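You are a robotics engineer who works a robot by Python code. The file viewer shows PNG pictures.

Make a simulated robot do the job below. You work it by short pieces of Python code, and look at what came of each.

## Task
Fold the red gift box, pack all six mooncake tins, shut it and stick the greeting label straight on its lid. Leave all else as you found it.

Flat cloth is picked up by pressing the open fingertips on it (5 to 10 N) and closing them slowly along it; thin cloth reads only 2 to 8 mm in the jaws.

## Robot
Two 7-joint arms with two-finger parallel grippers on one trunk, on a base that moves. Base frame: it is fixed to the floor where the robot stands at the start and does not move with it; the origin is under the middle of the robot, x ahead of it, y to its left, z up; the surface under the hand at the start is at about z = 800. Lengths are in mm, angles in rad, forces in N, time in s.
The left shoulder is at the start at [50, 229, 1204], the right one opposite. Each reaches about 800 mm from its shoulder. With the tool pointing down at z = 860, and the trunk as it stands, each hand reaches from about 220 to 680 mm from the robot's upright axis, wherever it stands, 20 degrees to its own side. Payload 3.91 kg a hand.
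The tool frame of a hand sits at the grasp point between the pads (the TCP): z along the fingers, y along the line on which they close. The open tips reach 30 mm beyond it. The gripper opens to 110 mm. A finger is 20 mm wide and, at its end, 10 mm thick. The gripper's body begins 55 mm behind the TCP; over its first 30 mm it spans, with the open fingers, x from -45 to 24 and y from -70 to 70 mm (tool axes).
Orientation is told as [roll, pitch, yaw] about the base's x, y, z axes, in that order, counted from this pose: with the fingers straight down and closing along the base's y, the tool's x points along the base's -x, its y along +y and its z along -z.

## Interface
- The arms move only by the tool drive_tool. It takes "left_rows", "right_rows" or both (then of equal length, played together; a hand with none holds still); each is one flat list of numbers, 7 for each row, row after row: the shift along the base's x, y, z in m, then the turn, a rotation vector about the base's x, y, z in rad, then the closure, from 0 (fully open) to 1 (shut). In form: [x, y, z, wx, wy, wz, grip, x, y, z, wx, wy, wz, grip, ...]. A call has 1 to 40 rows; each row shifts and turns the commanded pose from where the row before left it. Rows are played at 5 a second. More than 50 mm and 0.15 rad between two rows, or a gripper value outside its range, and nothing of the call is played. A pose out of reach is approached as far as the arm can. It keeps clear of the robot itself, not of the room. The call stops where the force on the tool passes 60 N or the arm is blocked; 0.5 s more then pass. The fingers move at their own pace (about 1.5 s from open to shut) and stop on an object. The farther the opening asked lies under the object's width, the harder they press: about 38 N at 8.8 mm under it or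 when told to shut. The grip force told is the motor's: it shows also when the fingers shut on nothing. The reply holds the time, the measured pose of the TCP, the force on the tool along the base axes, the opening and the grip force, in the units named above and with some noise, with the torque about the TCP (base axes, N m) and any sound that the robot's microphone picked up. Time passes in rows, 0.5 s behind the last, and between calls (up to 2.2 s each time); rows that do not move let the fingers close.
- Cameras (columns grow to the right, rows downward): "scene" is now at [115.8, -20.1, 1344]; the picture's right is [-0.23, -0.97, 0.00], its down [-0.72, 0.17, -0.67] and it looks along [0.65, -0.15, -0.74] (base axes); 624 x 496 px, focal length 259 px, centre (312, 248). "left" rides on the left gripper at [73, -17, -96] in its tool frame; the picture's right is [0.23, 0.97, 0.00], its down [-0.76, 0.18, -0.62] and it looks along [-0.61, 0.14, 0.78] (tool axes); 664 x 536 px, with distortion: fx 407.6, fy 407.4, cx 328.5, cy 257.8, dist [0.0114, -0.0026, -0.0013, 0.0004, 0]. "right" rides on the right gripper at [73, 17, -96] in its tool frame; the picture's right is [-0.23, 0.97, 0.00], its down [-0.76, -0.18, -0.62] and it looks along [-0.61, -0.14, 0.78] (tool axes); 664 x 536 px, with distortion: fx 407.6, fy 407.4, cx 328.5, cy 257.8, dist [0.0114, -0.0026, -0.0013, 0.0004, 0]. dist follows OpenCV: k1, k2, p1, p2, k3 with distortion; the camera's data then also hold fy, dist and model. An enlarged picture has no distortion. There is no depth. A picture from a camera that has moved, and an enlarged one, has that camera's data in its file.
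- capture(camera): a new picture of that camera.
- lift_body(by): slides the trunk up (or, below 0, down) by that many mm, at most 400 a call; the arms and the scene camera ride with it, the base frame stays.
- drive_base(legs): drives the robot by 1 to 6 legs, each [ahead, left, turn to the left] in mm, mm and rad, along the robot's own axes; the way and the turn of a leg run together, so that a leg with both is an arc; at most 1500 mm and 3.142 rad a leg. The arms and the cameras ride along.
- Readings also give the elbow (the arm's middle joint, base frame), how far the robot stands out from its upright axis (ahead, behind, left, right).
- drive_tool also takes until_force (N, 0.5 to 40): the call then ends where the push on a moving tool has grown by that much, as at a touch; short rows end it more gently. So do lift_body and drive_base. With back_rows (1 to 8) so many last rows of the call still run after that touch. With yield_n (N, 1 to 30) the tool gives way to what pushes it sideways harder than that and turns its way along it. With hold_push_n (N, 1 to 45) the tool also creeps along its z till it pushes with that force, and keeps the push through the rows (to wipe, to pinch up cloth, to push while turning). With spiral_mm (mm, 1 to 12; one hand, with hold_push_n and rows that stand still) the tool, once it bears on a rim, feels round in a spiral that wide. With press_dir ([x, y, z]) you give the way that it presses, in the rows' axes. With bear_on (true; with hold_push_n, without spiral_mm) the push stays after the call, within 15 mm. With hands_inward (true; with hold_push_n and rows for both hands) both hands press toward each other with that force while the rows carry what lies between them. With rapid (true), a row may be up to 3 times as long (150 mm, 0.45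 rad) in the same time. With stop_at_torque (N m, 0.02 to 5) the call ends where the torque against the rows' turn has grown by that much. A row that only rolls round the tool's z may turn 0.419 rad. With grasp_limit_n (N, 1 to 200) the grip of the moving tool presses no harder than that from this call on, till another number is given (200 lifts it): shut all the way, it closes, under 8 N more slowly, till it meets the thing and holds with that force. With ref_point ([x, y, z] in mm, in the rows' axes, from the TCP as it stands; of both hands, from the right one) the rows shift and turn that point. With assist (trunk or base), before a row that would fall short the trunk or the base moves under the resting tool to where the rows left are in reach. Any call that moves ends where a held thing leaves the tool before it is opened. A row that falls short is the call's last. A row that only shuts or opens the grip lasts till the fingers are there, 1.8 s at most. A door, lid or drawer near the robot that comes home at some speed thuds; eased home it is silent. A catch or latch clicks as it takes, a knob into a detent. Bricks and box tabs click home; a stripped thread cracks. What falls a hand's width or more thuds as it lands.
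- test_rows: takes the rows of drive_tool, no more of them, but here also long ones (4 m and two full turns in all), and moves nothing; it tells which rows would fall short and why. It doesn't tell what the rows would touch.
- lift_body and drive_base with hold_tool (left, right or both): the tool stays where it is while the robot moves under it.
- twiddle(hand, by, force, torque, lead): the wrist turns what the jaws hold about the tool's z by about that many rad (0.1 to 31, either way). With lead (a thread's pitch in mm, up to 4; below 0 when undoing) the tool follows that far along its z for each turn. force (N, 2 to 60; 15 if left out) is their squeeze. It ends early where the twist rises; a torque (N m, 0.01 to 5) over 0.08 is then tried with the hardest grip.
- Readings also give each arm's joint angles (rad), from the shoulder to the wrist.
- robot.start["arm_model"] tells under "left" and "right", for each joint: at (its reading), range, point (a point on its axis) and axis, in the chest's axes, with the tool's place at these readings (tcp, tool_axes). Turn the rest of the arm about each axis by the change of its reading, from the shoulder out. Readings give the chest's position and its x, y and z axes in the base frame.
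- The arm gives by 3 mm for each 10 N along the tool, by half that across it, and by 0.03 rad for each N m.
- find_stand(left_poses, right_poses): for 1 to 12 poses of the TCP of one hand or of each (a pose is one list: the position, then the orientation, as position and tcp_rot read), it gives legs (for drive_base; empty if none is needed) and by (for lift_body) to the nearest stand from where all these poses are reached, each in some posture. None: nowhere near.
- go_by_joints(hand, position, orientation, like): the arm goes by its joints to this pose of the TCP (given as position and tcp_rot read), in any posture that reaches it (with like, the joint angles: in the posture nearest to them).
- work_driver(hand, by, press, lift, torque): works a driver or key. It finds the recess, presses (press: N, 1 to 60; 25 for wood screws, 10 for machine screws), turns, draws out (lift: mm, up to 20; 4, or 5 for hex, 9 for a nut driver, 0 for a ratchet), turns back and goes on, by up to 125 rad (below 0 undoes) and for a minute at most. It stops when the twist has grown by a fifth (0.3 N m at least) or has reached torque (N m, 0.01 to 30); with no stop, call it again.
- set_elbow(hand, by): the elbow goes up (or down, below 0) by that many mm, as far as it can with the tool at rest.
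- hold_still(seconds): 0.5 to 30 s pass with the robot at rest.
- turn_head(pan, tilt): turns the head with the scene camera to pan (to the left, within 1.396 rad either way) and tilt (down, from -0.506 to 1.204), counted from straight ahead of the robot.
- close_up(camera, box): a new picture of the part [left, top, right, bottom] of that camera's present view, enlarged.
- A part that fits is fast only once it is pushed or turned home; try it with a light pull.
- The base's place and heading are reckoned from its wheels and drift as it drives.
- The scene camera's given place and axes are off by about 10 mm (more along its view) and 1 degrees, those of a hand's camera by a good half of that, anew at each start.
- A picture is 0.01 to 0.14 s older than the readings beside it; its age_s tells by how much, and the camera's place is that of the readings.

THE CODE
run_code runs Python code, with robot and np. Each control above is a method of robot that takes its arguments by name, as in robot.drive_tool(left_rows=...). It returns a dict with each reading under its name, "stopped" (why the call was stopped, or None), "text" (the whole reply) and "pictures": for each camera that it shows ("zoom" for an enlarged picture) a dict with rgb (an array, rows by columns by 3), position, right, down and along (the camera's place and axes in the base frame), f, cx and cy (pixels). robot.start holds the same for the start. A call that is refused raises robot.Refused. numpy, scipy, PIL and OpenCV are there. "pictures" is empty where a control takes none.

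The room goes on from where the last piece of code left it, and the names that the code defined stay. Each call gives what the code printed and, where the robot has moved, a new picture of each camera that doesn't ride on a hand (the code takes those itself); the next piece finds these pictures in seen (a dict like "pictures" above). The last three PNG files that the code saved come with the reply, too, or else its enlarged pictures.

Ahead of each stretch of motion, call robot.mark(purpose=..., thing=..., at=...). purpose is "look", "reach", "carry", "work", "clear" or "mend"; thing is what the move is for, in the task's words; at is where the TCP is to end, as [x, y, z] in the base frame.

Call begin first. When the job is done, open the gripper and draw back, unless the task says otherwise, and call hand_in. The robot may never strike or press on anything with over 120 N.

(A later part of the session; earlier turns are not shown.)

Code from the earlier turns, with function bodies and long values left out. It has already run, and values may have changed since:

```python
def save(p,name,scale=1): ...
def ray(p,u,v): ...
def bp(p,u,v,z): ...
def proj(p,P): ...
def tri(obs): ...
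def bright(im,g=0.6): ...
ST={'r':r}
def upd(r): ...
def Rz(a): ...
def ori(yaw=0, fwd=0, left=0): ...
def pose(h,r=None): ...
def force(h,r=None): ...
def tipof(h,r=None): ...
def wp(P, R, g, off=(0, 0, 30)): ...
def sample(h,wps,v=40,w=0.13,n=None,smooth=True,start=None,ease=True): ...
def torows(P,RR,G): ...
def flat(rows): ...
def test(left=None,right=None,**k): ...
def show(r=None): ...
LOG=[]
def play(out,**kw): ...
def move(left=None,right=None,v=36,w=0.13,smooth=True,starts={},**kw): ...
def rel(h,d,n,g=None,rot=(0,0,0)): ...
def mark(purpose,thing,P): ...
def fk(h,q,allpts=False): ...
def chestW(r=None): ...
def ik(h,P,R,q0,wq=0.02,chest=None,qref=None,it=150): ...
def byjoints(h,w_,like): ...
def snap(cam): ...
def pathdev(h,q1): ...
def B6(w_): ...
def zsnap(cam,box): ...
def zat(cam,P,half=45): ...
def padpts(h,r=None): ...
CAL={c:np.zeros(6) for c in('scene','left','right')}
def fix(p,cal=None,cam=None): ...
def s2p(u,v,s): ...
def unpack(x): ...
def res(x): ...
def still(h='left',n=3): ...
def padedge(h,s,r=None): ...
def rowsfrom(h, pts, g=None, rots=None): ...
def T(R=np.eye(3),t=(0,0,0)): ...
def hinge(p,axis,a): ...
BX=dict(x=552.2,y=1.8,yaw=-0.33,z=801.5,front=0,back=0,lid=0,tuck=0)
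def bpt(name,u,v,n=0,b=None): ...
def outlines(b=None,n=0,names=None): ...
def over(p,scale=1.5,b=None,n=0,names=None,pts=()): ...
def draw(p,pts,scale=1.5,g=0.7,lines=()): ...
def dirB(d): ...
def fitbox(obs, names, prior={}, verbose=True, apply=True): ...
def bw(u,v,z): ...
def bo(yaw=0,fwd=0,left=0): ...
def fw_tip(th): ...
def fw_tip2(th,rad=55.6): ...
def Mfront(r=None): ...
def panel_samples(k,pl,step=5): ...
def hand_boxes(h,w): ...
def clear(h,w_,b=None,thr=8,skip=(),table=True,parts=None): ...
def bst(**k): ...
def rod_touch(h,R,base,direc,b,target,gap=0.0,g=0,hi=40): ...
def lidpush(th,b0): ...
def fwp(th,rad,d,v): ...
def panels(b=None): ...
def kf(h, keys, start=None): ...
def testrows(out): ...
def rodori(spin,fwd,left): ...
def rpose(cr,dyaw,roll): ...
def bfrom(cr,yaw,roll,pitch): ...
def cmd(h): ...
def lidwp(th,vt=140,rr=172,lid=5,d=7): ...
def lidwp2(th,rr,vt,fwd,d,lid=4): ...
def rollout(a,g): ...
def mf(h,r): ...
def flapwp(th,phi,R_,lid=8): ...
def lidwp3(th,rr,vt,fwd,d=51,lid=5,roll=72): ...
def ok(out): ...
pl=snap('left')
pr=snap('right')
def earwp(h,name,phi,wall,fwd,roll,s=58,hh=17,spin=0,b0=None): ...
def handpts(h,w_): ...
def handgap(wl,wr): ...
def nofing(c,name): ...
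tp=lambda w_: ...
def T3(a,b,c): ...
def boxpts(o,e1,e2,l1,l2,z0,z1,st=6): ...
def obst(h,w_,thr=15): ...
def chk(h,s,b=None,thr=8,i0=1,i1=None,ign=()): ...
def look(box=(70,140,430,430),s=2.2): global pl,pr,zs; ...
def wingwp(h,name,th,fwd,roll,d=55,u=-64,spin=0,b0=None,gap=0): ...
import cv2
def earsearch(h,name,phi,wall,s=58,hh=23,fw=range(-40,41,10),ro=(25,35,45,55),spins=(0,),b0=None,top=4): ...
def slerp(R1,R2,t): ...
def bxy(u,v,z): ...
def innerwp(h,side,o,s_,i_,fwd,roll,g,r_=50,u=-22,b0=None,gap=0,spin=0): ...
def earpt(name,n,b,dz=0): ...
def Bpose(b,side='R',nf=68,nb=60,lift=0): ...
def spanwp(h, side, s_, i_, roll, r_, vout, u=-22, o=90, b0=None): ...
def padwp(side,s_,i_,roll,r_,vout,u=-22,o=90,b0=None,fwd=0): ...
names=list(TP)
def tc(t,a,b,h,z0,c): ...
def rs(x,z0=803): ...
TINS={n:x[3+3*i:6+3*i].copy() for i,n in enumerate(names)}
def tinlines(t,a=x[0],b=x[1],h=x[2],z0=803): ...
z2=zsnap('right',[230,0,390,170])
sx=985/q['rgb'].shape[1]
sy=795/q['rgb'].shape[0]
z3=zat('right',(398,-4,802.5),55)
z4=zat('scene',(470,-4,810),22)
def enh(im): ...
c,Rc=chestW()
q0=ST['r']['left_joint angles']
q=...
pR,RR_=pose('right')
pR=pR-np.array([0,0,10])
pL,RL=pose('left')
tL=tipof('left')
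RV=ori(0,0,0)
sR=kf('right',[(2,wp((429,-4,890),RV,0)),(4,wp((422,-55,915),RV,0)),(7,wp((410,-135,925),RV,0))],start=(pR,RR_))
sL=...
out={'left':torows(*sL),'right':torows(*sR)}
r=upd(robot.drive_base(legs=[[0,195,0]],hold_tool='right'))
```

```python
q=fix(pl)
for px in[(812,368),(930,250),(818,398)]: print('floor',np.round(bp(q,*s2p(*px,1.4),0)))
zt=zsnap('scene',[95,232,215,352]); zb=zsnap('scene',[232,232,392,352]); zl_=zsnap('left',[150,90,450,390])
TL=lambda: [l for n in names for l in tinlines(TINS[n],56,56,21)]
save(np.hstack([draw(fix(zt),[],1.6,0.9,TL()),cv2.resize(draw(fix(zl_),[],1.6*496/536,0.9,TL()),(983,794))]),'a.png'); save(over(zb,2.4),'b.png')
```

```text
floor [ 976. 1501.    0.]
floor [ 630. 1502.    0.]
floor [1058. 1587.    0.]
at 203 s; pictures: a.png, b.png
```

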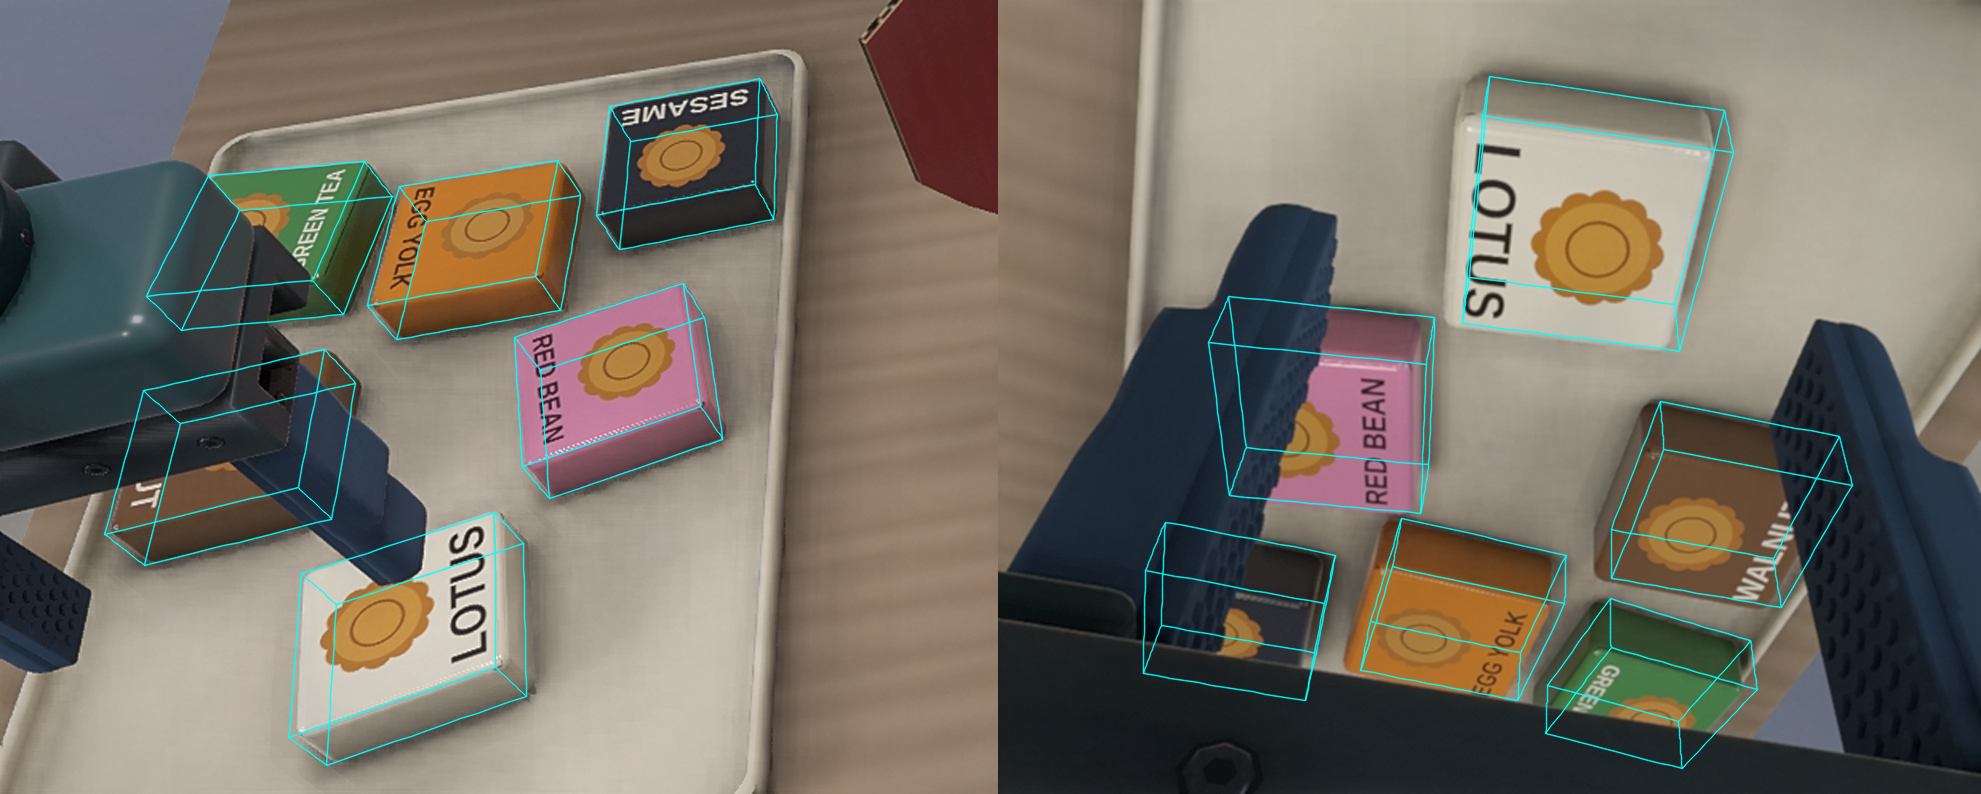

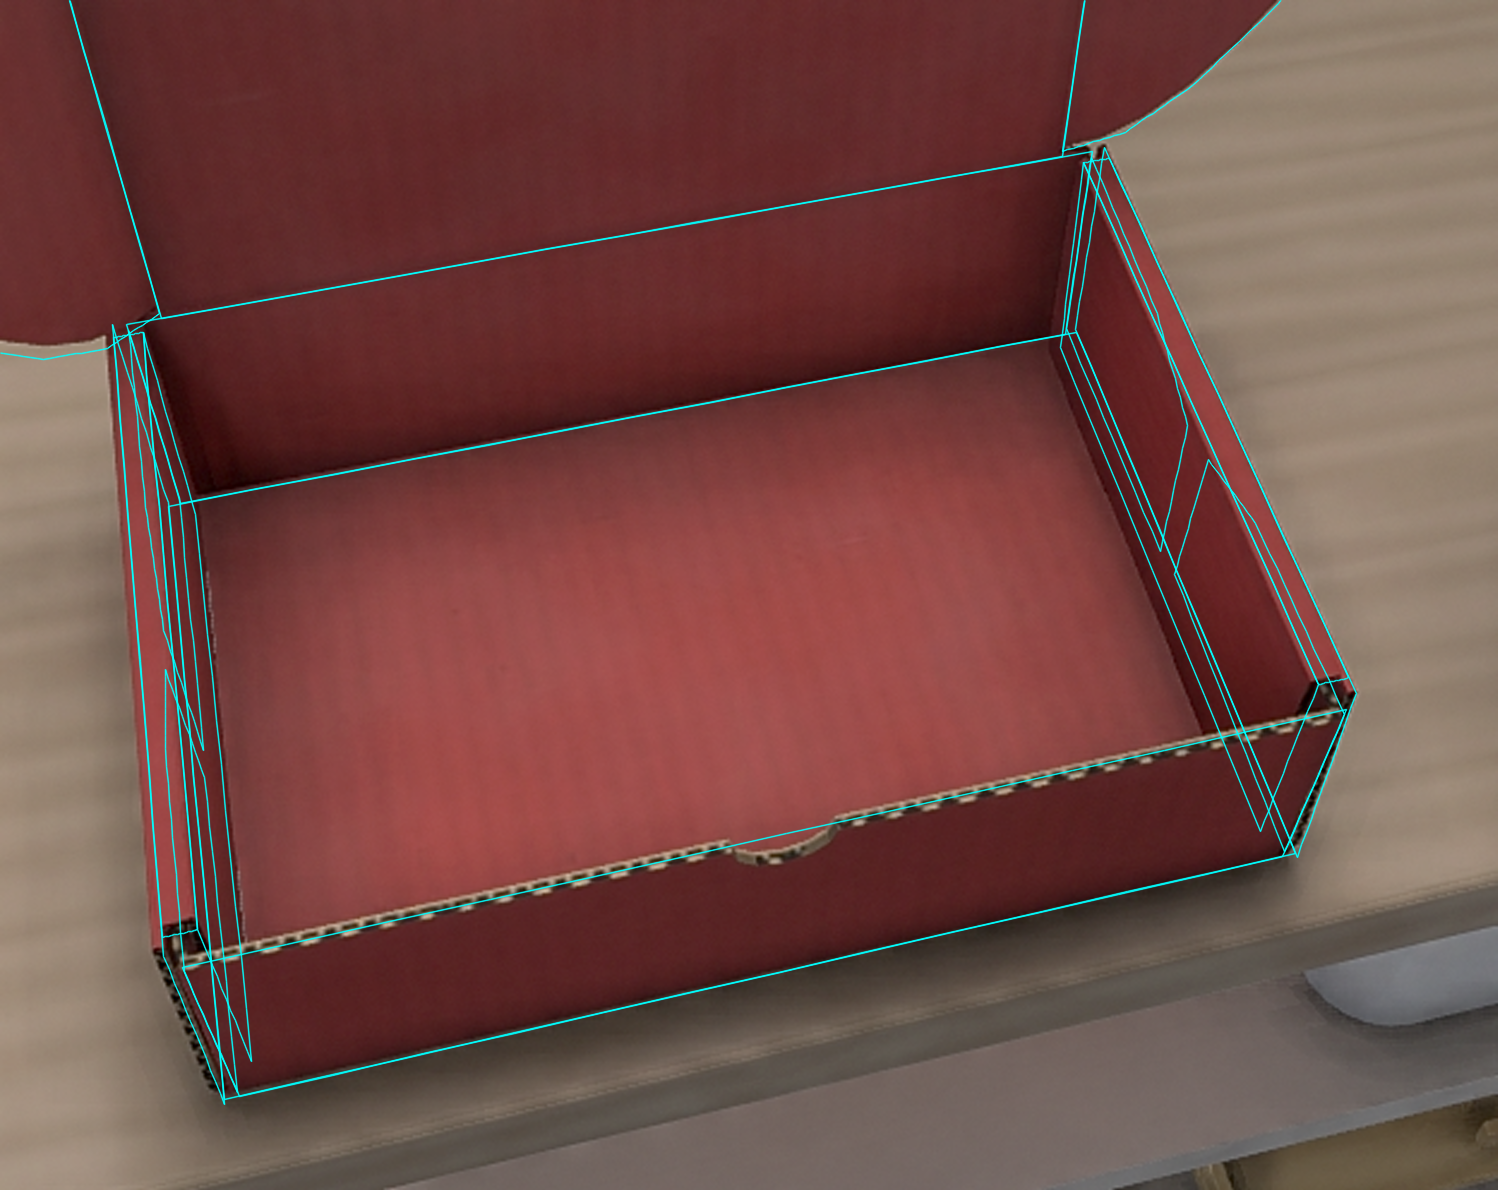

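```python
za=zsnap('scene',[340,258,380,312]); zb2=zsnap('scene',[236,272,276,332])
f=lambda p: cv2.resize(bright(p['rgb'],0.55),None,fx=1.6,fy=1.6,interpolation=cv2.INTER_CUBIC)
save(np.hstack([f(zb2),f(za)]),'a.png')
za2=zsnap('scene',[346,270,368,304]); zb3=zsnap('scene',[244,285,266,330])
save(np.hstack([f(zb3),f(za2)]),'b.png')
```

```text
at 203 s; pictures: a.png, b.png
```

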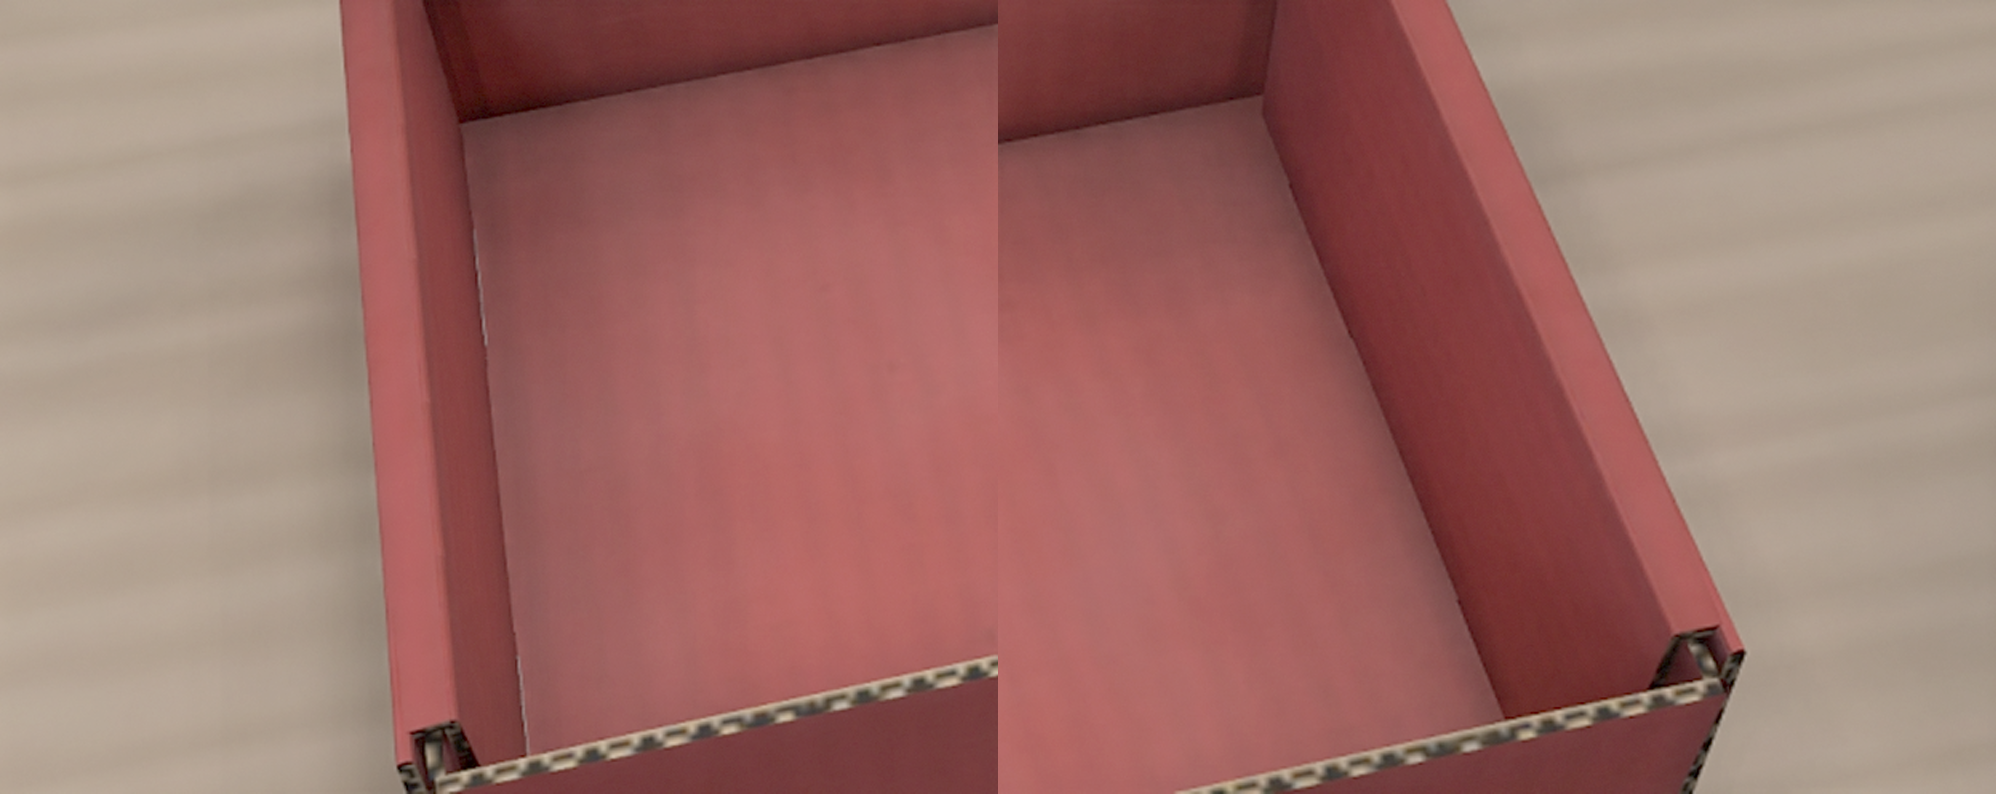

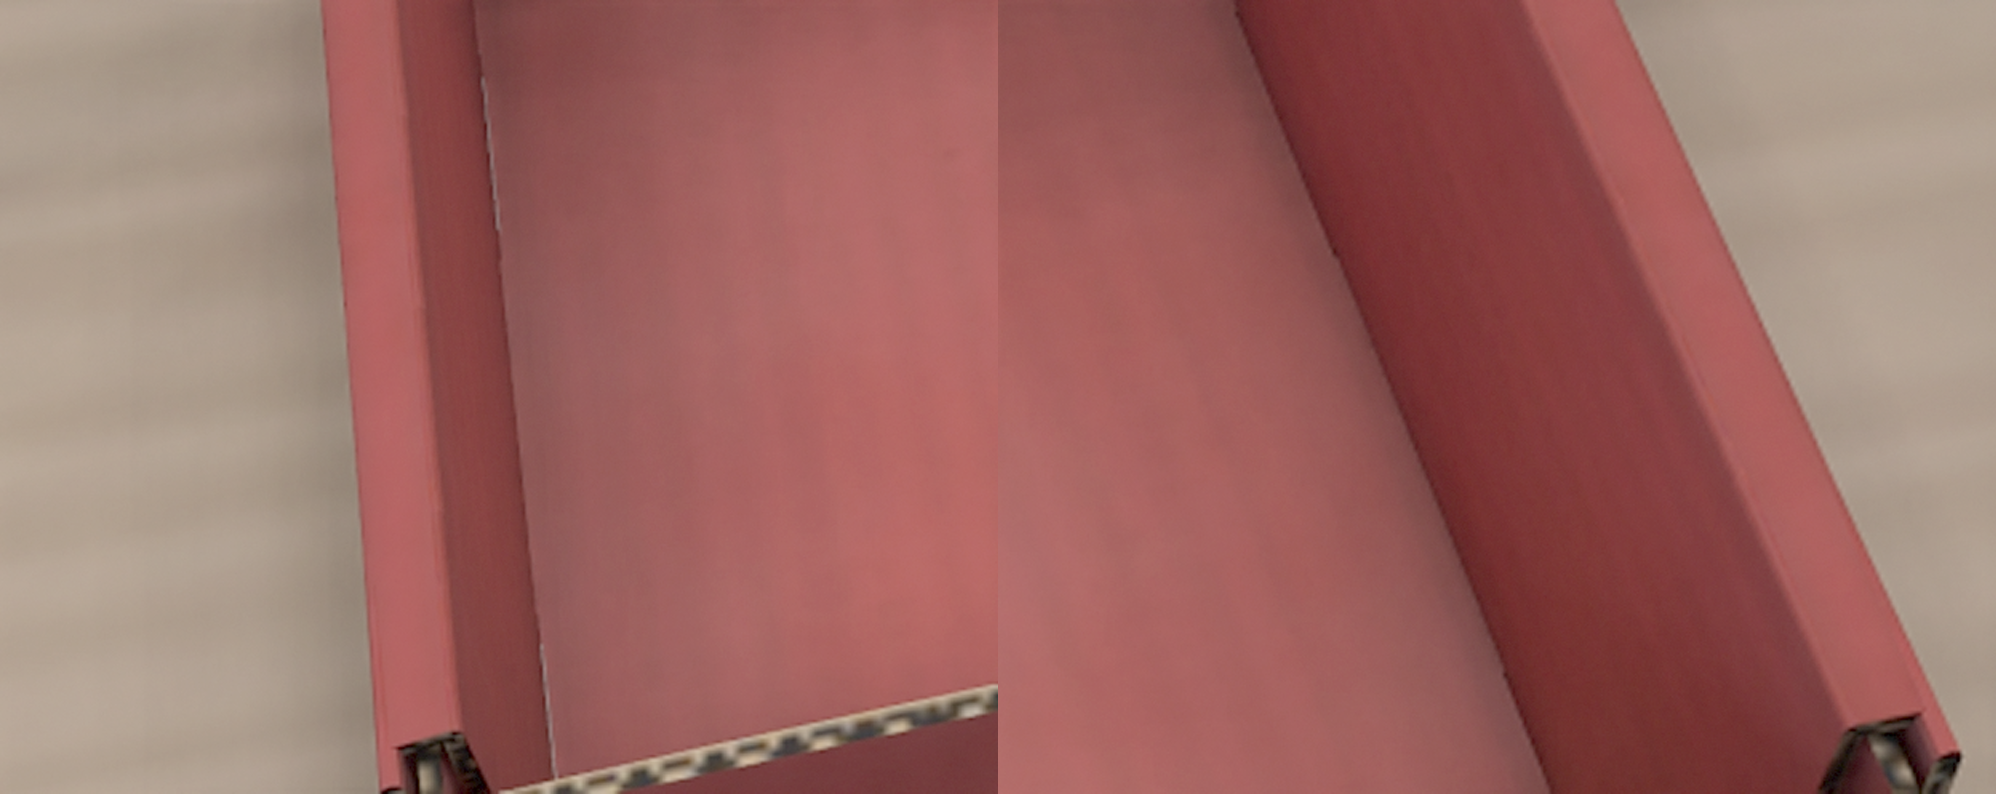

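```python
obs=[(zb,2.4,'oL',-80,122.7+73,-1,153,948),(zb,2.4,'oR',-80,-(122.7+73),-1,1357,692),(zb,2.4,'oL',80,122.7+73,-1,108,335),(zb,2.4,'oR',80,-(122.7+73),-1,1105,146),
(zb,2.4,'oL',-80,122.7,-1,213,1090),(zb,2.4,'oR',-80,-122.7,-1,1298,855),(zb,2.4,'base',77.9,114,1,200,496),(zb,2.4,'base',77.9,-114,1,1050,338),(zb,2.4,'front',-151.5,119.5,0,182,965),(zb,2.4,'front',-151.5,-119.5,0,1340,713)]
fitbox(obs,['x','y','yaw','front'])
# tins seen from the left hand camera (top-face corners)
q=fix(zl_); sx=983/q['rgb'].shape[1]; sy=794/q['rgb'].shape[0]
B=lambda px,z=824: bp(q,(px[0]-998+.5)/sx-.5,(px[1]+.5)/sy-.5,z)
c=np.array([B(p) for p in[(1458,113),(1717,148),(1671,352),(1443,325)]]); print(np.round(c,1),c.mean(0),[round(np.linalg.norm(c[i]-c[i-1]),1) for i in range(4)])
print('yaw',np.degrees(np.arctan2(*(c[3]-c[0]+c[2]-c[1])[[1,0]])))
# emblem centres: hand camera vs scene camera
qs=fix(zt); S_=lambda px,z=824: bp(qs,*s2p(*px,1.6),z)
for n,a,b in[('lotus',(1597,248),(377,623)),('yolk',(1423,638),(486,226)),('walnut',(1691,535),None),('redbean',(1290,437),(626,362)),('sesame',(1228,634),(681,155))]:
    print(n,np.round(B(a),1),None if b is None else np.round(S_(b),1), None if b is None else np.round(tri([(q,(a[0]-998+.5)/sx-.5,(a[1]+.5)/sy-.5),(qs,*s2p(*b,1.6))])[0],1))
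```

```text
{'x': 440.8, 'y': 110.91, 'yaw': -0.25, 'front': 86.44} resid mm [ 0.1  0.7 -0.1  0.1 -0.2 -3.4  0.4 -0.3  0.6  2.2 -0.1  0.2  0.2  0.  -1.  -0.2 -0.9 -0.   0.7 -0.2]
[[425.6 419.3 824. ]
 [416.  476.2 824. ]
 [472.1 486.8 824. ]
 [481.9 428.9 824. ]] [448.917 452.829 824.   ] [np.float64(57.2), np.float64(57.7), np.float64(57.1), np.float64(58.7)]
yaw 10.170035655327155
lotus [448.6 458.9 824. ] [447.9 462.1 824. ] [443.2 457.3 832.3]
yolk [608.4 451.1 824. ] [604.9 455.4 824. ] [595.1 449.5 834.3]
walnut [534.2 517.  824. ] None None
redbean [532.3 396.9 824. ] [530.4 398.7 824. ] [527.8 397.2 828. ]
sesame [627.  388.9 824. ] [624.1 389.  824. ] [623.5 388.9 825.7]
at 203 s; pictures: none, as the robot has not moved
```

```python
zr=zat('scene',tipof('right')+np.array([0,0,45]),24); q=fix(zr); P,R_=pose('right')
ln=[]
for sg in(1,-1):
    ln.append([P+R_@np.array(p) for p in[(10,0,30),(10,sg*10,30),(10,sg*10,5),(10,sg*16,5),(10,sg*16,-55)]])
    ln.append([P+R_@np.array(p) for p in[(-10,0,30),(-10,sg*10,30),(-10,sg*10,5),(-10,sg*16,5),(-10,sg*16,-55)]])
q2=fix(pr); ln2=ln
save(np.hstack([draw(q,[],1.6,0.7,ln),cv2.resize(draw(q2,[],1.6*496/536,0.6,ln),(983,794))]),'a.png')
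def tool_bp(q,px,h,xp=10):
    P,R_=pose(h); o,d=ray(q,*px); o=R_.T@(o-P); d=R_.T@d; return o+d*(xp-o[0])/d[0]
for px in[(1345,237),(1425,224),(1338,302),(1445,287),(1310,313),(1455,287),(1300,380),(1472,370),(1273,492),(1488,470),(1245,515),(1499,485)]:
    print(px,np.round(tool_bp(q2,s2p(px[0]-930,px[1],1.4),'right'),1))
```

```text
(1345, 237) [ 10.  -10.   26.7]
(1425, 224) [10.   7.7 24.6]
(1338, 302) [10.  -9.2 -0.4]
(1445, 287) [10.  10.3 -2.5]
(1310, 313) [ 10.  -14.3  -2.4]
(1455, 287) [10.  12.  -3.1]
(1300, 380) [ 10.  -13.4 -21.5]
(1472, 370) [ 10.   12.6 -26.2]
(1273, 492) [ 10.  -13.8 -43.1]
(1488, 470) [ 10.   12.6 -44.6]
(1245, 515) [ 10.  -16.8 -46.1]
(1499, 485) [ 10.   13.5 -46.9]
at 203 s; pictures: a.png
```

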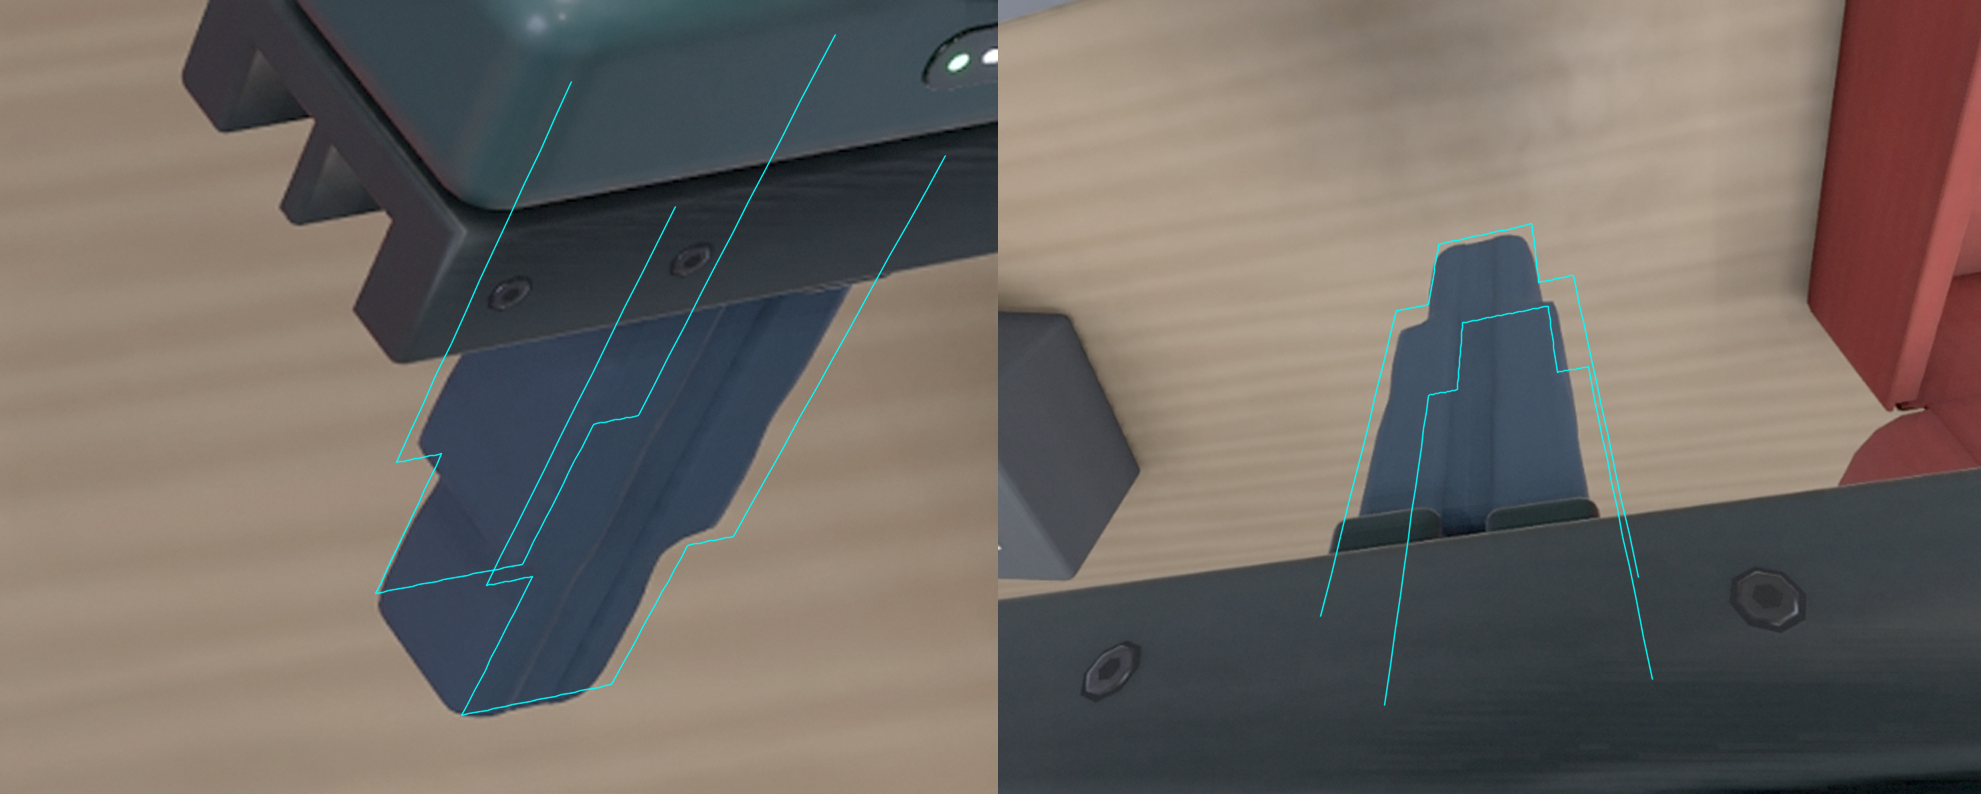

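```python
def gori(yaw,lean): return Rz(yaw)@ori(0,lean,0)
Rg=gori(10,12)
s=sample('left',[wp((440,452.5,846),Rg,72)],v=30); 
mark('reach','mooncake tin (lotus)',(447,453.5,812)); r=play({'left':torows(*s)})
pl2=snap('left'); zs2=zat('scene',(447,453,820),45)
t=np.array([447,453.5,10]); L_=tinlines(t,56.5,56.5,21,805)
save(np.hstack([cv2.resize(draw(fix(pl2),[],1.6*496/536,0.9,L_),(983,794)),draw(fix(zs2),[],1.6,0.9,L_)]),'a.png')
```

```text
t 204.9 stopped: None trunk [-425.0, 78.0] []
  left tip [439.1 452.9 847.9] rpy [  0.1 -12.    9.9] F [ 0.1 -0.3 -0.1] M [0.   0.02 0.01] w 71.3 gf 0.1
  right tip [ 412.3 -135.5  924.7] rpy [-0.   0.2  0.3] F [-0.7 -0.5  0.2] M [ 0.   -0.01  0.02] w 0.0 gf 26.6
at 205 s; pictures: scene, a.png
```

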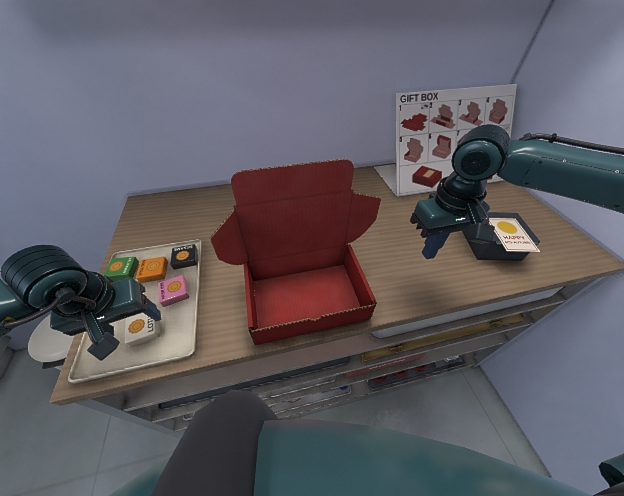

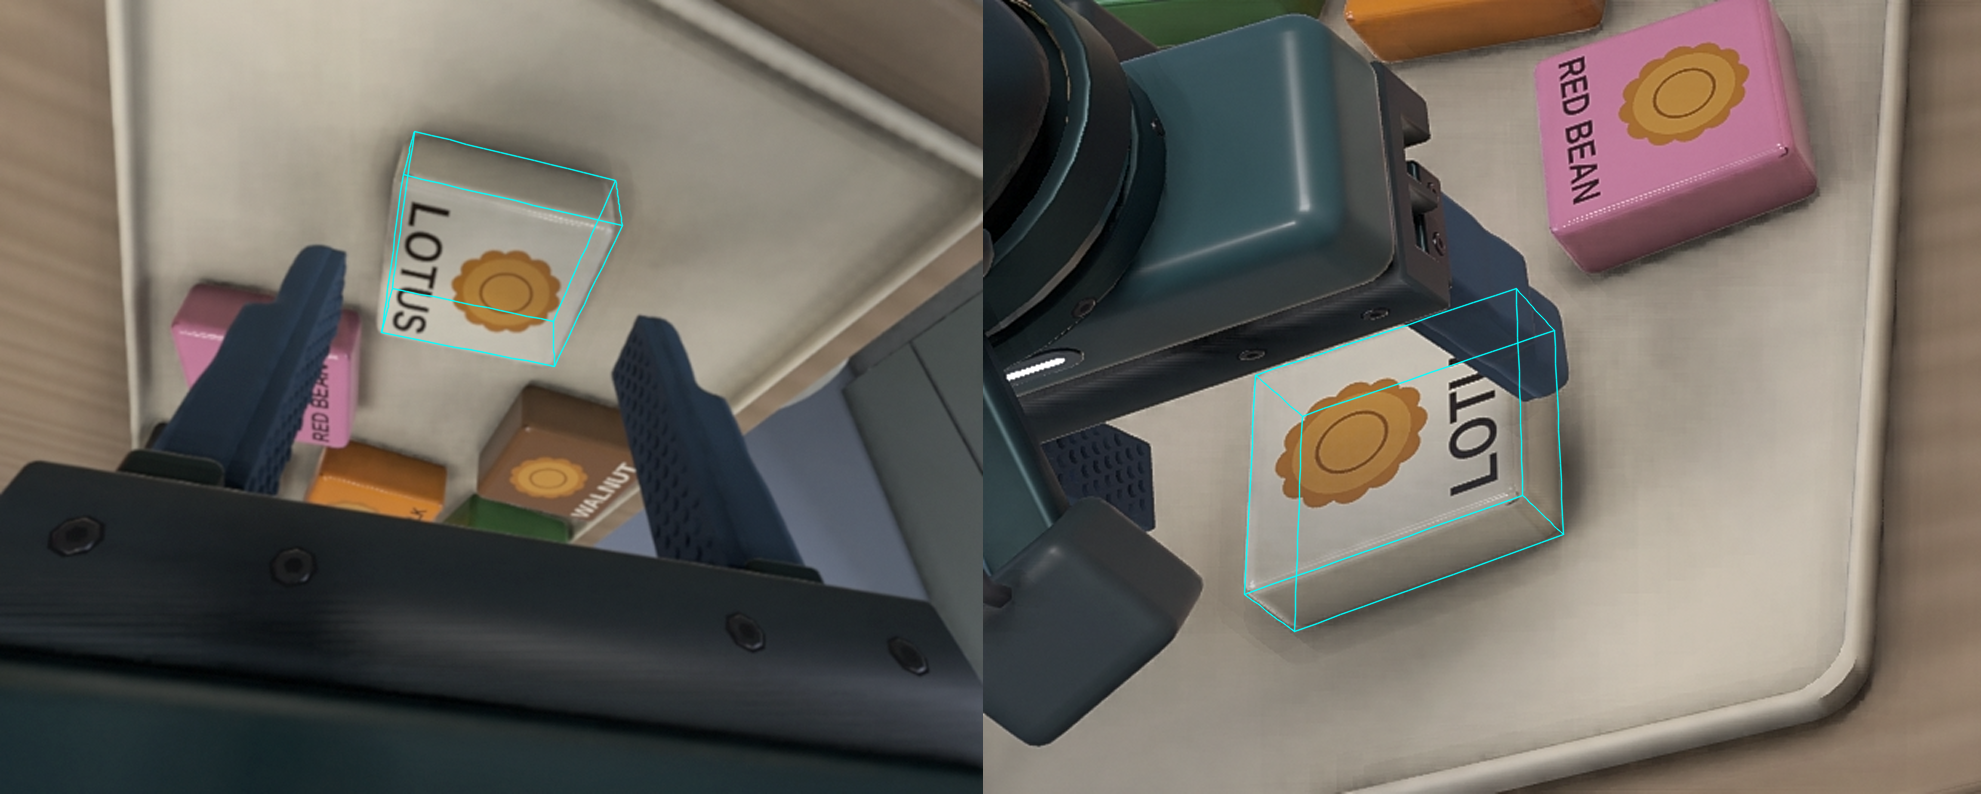

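```python
qa=fix(zl_); qb=fix(pl2); qc=fix(zs2); sx=983/664; sy=794/536
A_=(qa,(1597-998+.5)/sx-.5,(248+.5)/sy-.5); B_=(qb,(506+.5)/sx-.5,(291+.5)/sy-.5); C_=(qc,*s2p(1351-983,442,1.6))
print(tri([A_,B_]),tri([B_,C_]),tri([A_,B_,C_]))
Pg=np.array([448.5,453,812.5])
s=kf('left',[(2,wp(Pg+np.array([-2.5,-0.3,12]),Rg,72)),(4,wp(Pg,Rg,70)),(5,wp(Pg,Rg,58)),(6,wp(Pg,Rg,50)),(7,wp(Pg,Rg,50))])
r=play({'left':torows(*s)},grasp_limit_n=200)
pl3=snap('left'); save(draw(fix(pl3),[],1.6,0.9,tinlines(np.array([448.5,453,10]),56.5,56.5,21,805)),'a.png')
```

```text
(array([447.406, 458.71 , 825.863]), [array([ 0.5, -0.1]), array([-0.4,  0.1])]) (array([442.292, 456.863, 832.489]), [array([0.1, 0.9]), array([0.7, 0.7])]) (array([443.577, 457.475, 831.274]), [array([ 0.6, -1.9]), array([0.3, 1.5]), array([ 1.3, -0.7])])
t 207.0 stopped: None trunk [-425.0, 78.0] ['left_mean force: [0.05, 0.42, -0.09]', 'right_mean force: [0.29, -0.04, 0.41]']
  left tip [449.1 452.2 811.1] rpy [  0.2 -12.   10.1] F [ 0.2 -0.2 -0.4] M [-0.03  0.01  0.  ] w 57.1 gf 28.1
  right tip [ 412.3 -135.5  924.7] rpy [-0.   0.2  0.3] F [-1.1  0.4  0.1] M [0.   0.02 0.  ] w 0.0 gf 26.4
at 207 s; pictures: scene, a.png
```

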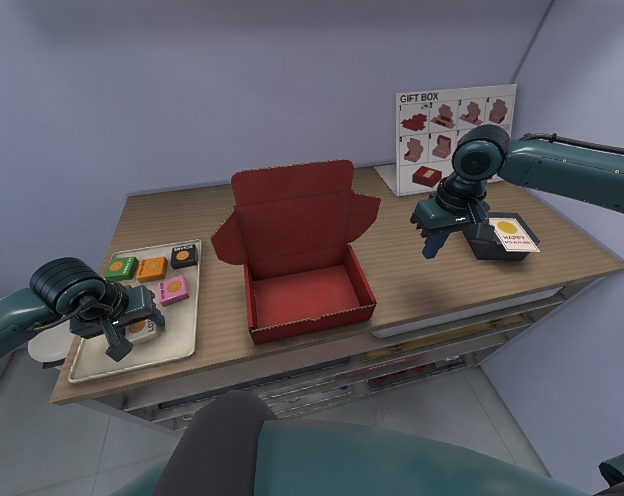

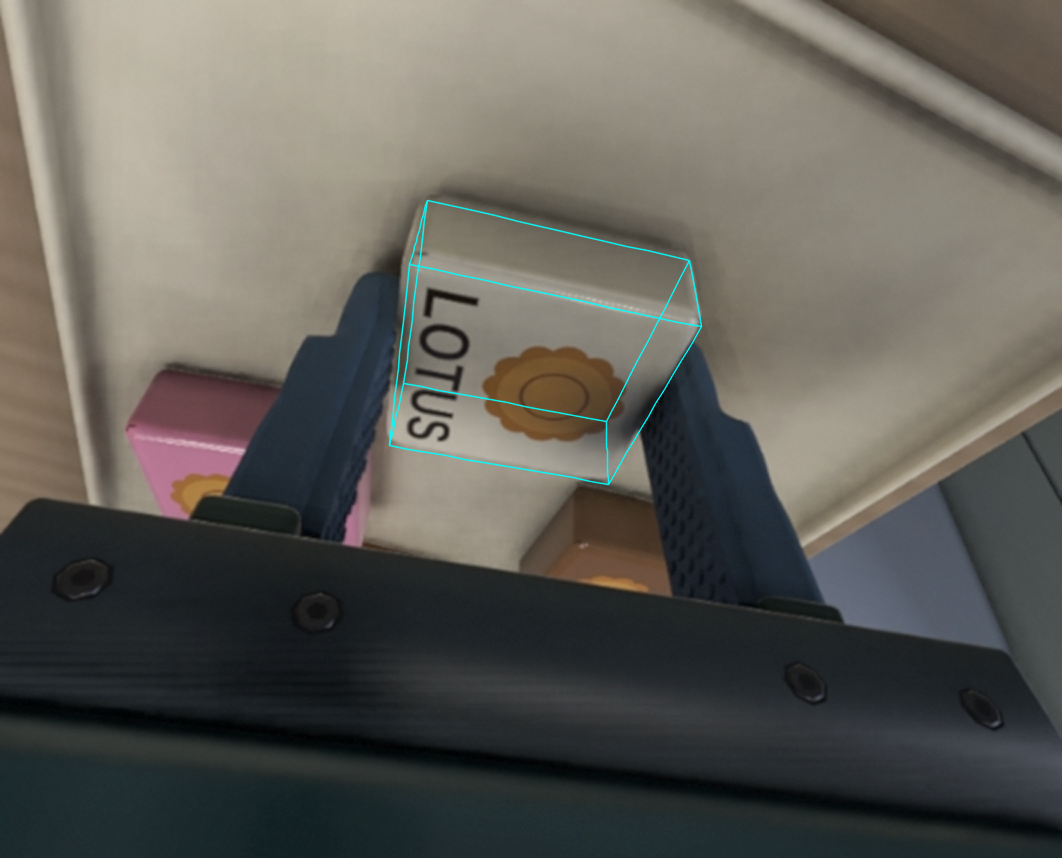

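```python
def slot(u,v,z): return bxy(u,v,z)
RP=gori(BX['yaw'],12)
def carry_path(Pdst,Rdst,g,via=None,v=42):
    t0=tipof('left'); R0_=pose('left')[1]
    W_=[wp(t0+np.array([-3,-2,26]),R0_,g)]
    if via is not None: W_+=via
    W_+=[wp((436,305,897),slerp(R0_,Rdst,0.8),g)]
    if Pdst[1]<150: W_+=[wp((440+0.5*(Pdst[0]-440),max(Pdst[1]+45,140) if Pdst[1]>60 else 130,893),Rdst,g)]
    W_+=[wp(Pdst+np.array([-5,1.5,70]),Rdst,g),wp(Pdst+np.array([0,0,28]),Rdst,g),wp(Pdst,Rdst,g)]
    return W_
Pd=slot(37,-69,816)
W_=carry_path(Pd,RP,50)
s=sample('left',W_,v=[20,44,44,38,24,16]); chk('left',s,thr=6); print(np.round(s[0]+30*s[1][:,:,2])); out={'left':torows(*s)}; testrows(out)
```

```text
left 1 [('tip+', 'tray', -2.7), ('tip-', 'tray', -3.4), ('fin-', 'tray', 14.9)]
   left 2 [('tip+', 'tray', 10.4), ('tip-', 'tray', 10.2)]
   left 13 [('fin-', 'sR', 4.9), ('fin-', 'iR', 4.9)]
   left 14 [('fin-', 'sR', 4.9), ('fin-', 'iR', 4.9)]
   left 15 [('fin-', 'sR', 4.9), ('fin-', 'iR', 4.9)]
[[449. 452. 811.]
 [447. 451. 831.]
 [444. 440. 850.]
 [440. 402. 872.]
 [437. 351. 890.]
 [436. 304. 897.]
 [439. 261. 897.]
 [444. 217. 896.]
 [452. 173. 895.]
 [458. 132. 893.]
 [465.  86. 891.]
 [471.  48. 888.]
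 [475.  42. 877.]
 [477.  42. 849.]
 [477.  42. 830.]
 [477.  42. 816.]]
left 15 rows; max step 53.9 0.04
every row is in reach
at 207 s; pictures: scene
```

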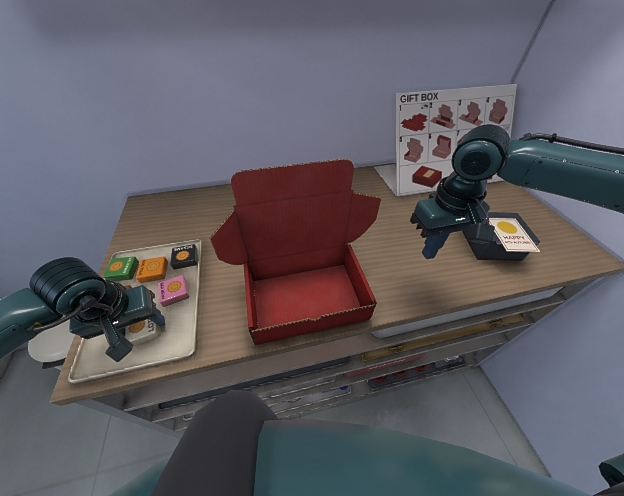

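```python
def flow(h,W_,v,g=None,start=None,w=0.135):
    n=None
    while True:
        s=sample(h,W_,v=v,w=w,n=n,start=start); rows=torows(*s); a=np.array(rows)
        if np.linalg.norm(a[:,:3],axis=1).max()<0.049 and np.linalg.norm(a[:,3:6],axis=1).max()<0.149: return s,rows
        n=len(rows)+1
def chkw(h,s,width,**k): chk(h,(s[0],s[1],np.full(len(s[0]),width)),**k)
t0=tipof('left'); R0_=pose('left')[1]
W_=[wp(t0+np.array([-3,-2,24]),R0_,50),wp((436,310,896),slerp(R0_,RP,0.8),50),wp((446,165,893),RP,50),wp(Pd+np.array([-6,14,36]),RP,50),wp(Pd,RP,50)]
s,rows=flow('left',W_,[20,42,44,38,14]); chkw('left',s,57.5,thr=6,i0=3); print(len(rows)); assert ok({'left':rows})
mark('carry','mooncake tin (lotus)',slot(37,-69,809)); r=play({'left':rows})
r=play({'left':[[0,0,-0.003,0,0,0,1-50/110]]*4},until_force=3)
look(box=(232,222,412,362))
```

```text
left 14 [('fin-', 'sR', 3.0), ('fin-', 'iR', 3.0)]
   left 15 [('fin-', 'ebR', 4.8), ('fin-', 'sR', 1.2), ('fin-', 'iR', 1.1)]
15
t 211.1 stopped: None trunk [-425.0, 78.0] []
  left tip [478.1  42.3 815.3] rpy [ -0.4 -11.9  -0.3] F [ 0.4  0.  -2. ] M [ 0.02 -0.    0.01] w 57.1 gf 29.5
  right tip [ 412.3 -135.5  924.7] rpy [-0.   0.2  0.3] F [-0.   0.6 -0.1] M [0.03 0.02 0.01] w 0.0 gf 27.2
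t 212.5 stopped: stopped in row 4 (left hand): the force on the tool changed by as much as was asked; the commanded pose now lies on the row's line, as far along as the tool got trunk [-426.0, 77.0] []
  left tip [478.2  42.3 809.9] rpy [ -0.4 -11.9  -0.3] F [ 0.4 -0.5  0.6] M [-0.    0.03  0.02] w 57.1 gf 29.2
  right tip [ 412.2 -135.4  924.7] rpy [-0.   0.2  0.3] F [ 0.6 -0.9 -0.1] M [ 0.01  0.03 -0.02] w 0.0 gf 26.3
at 212 s; pictures: scene, a.png, b.png
```

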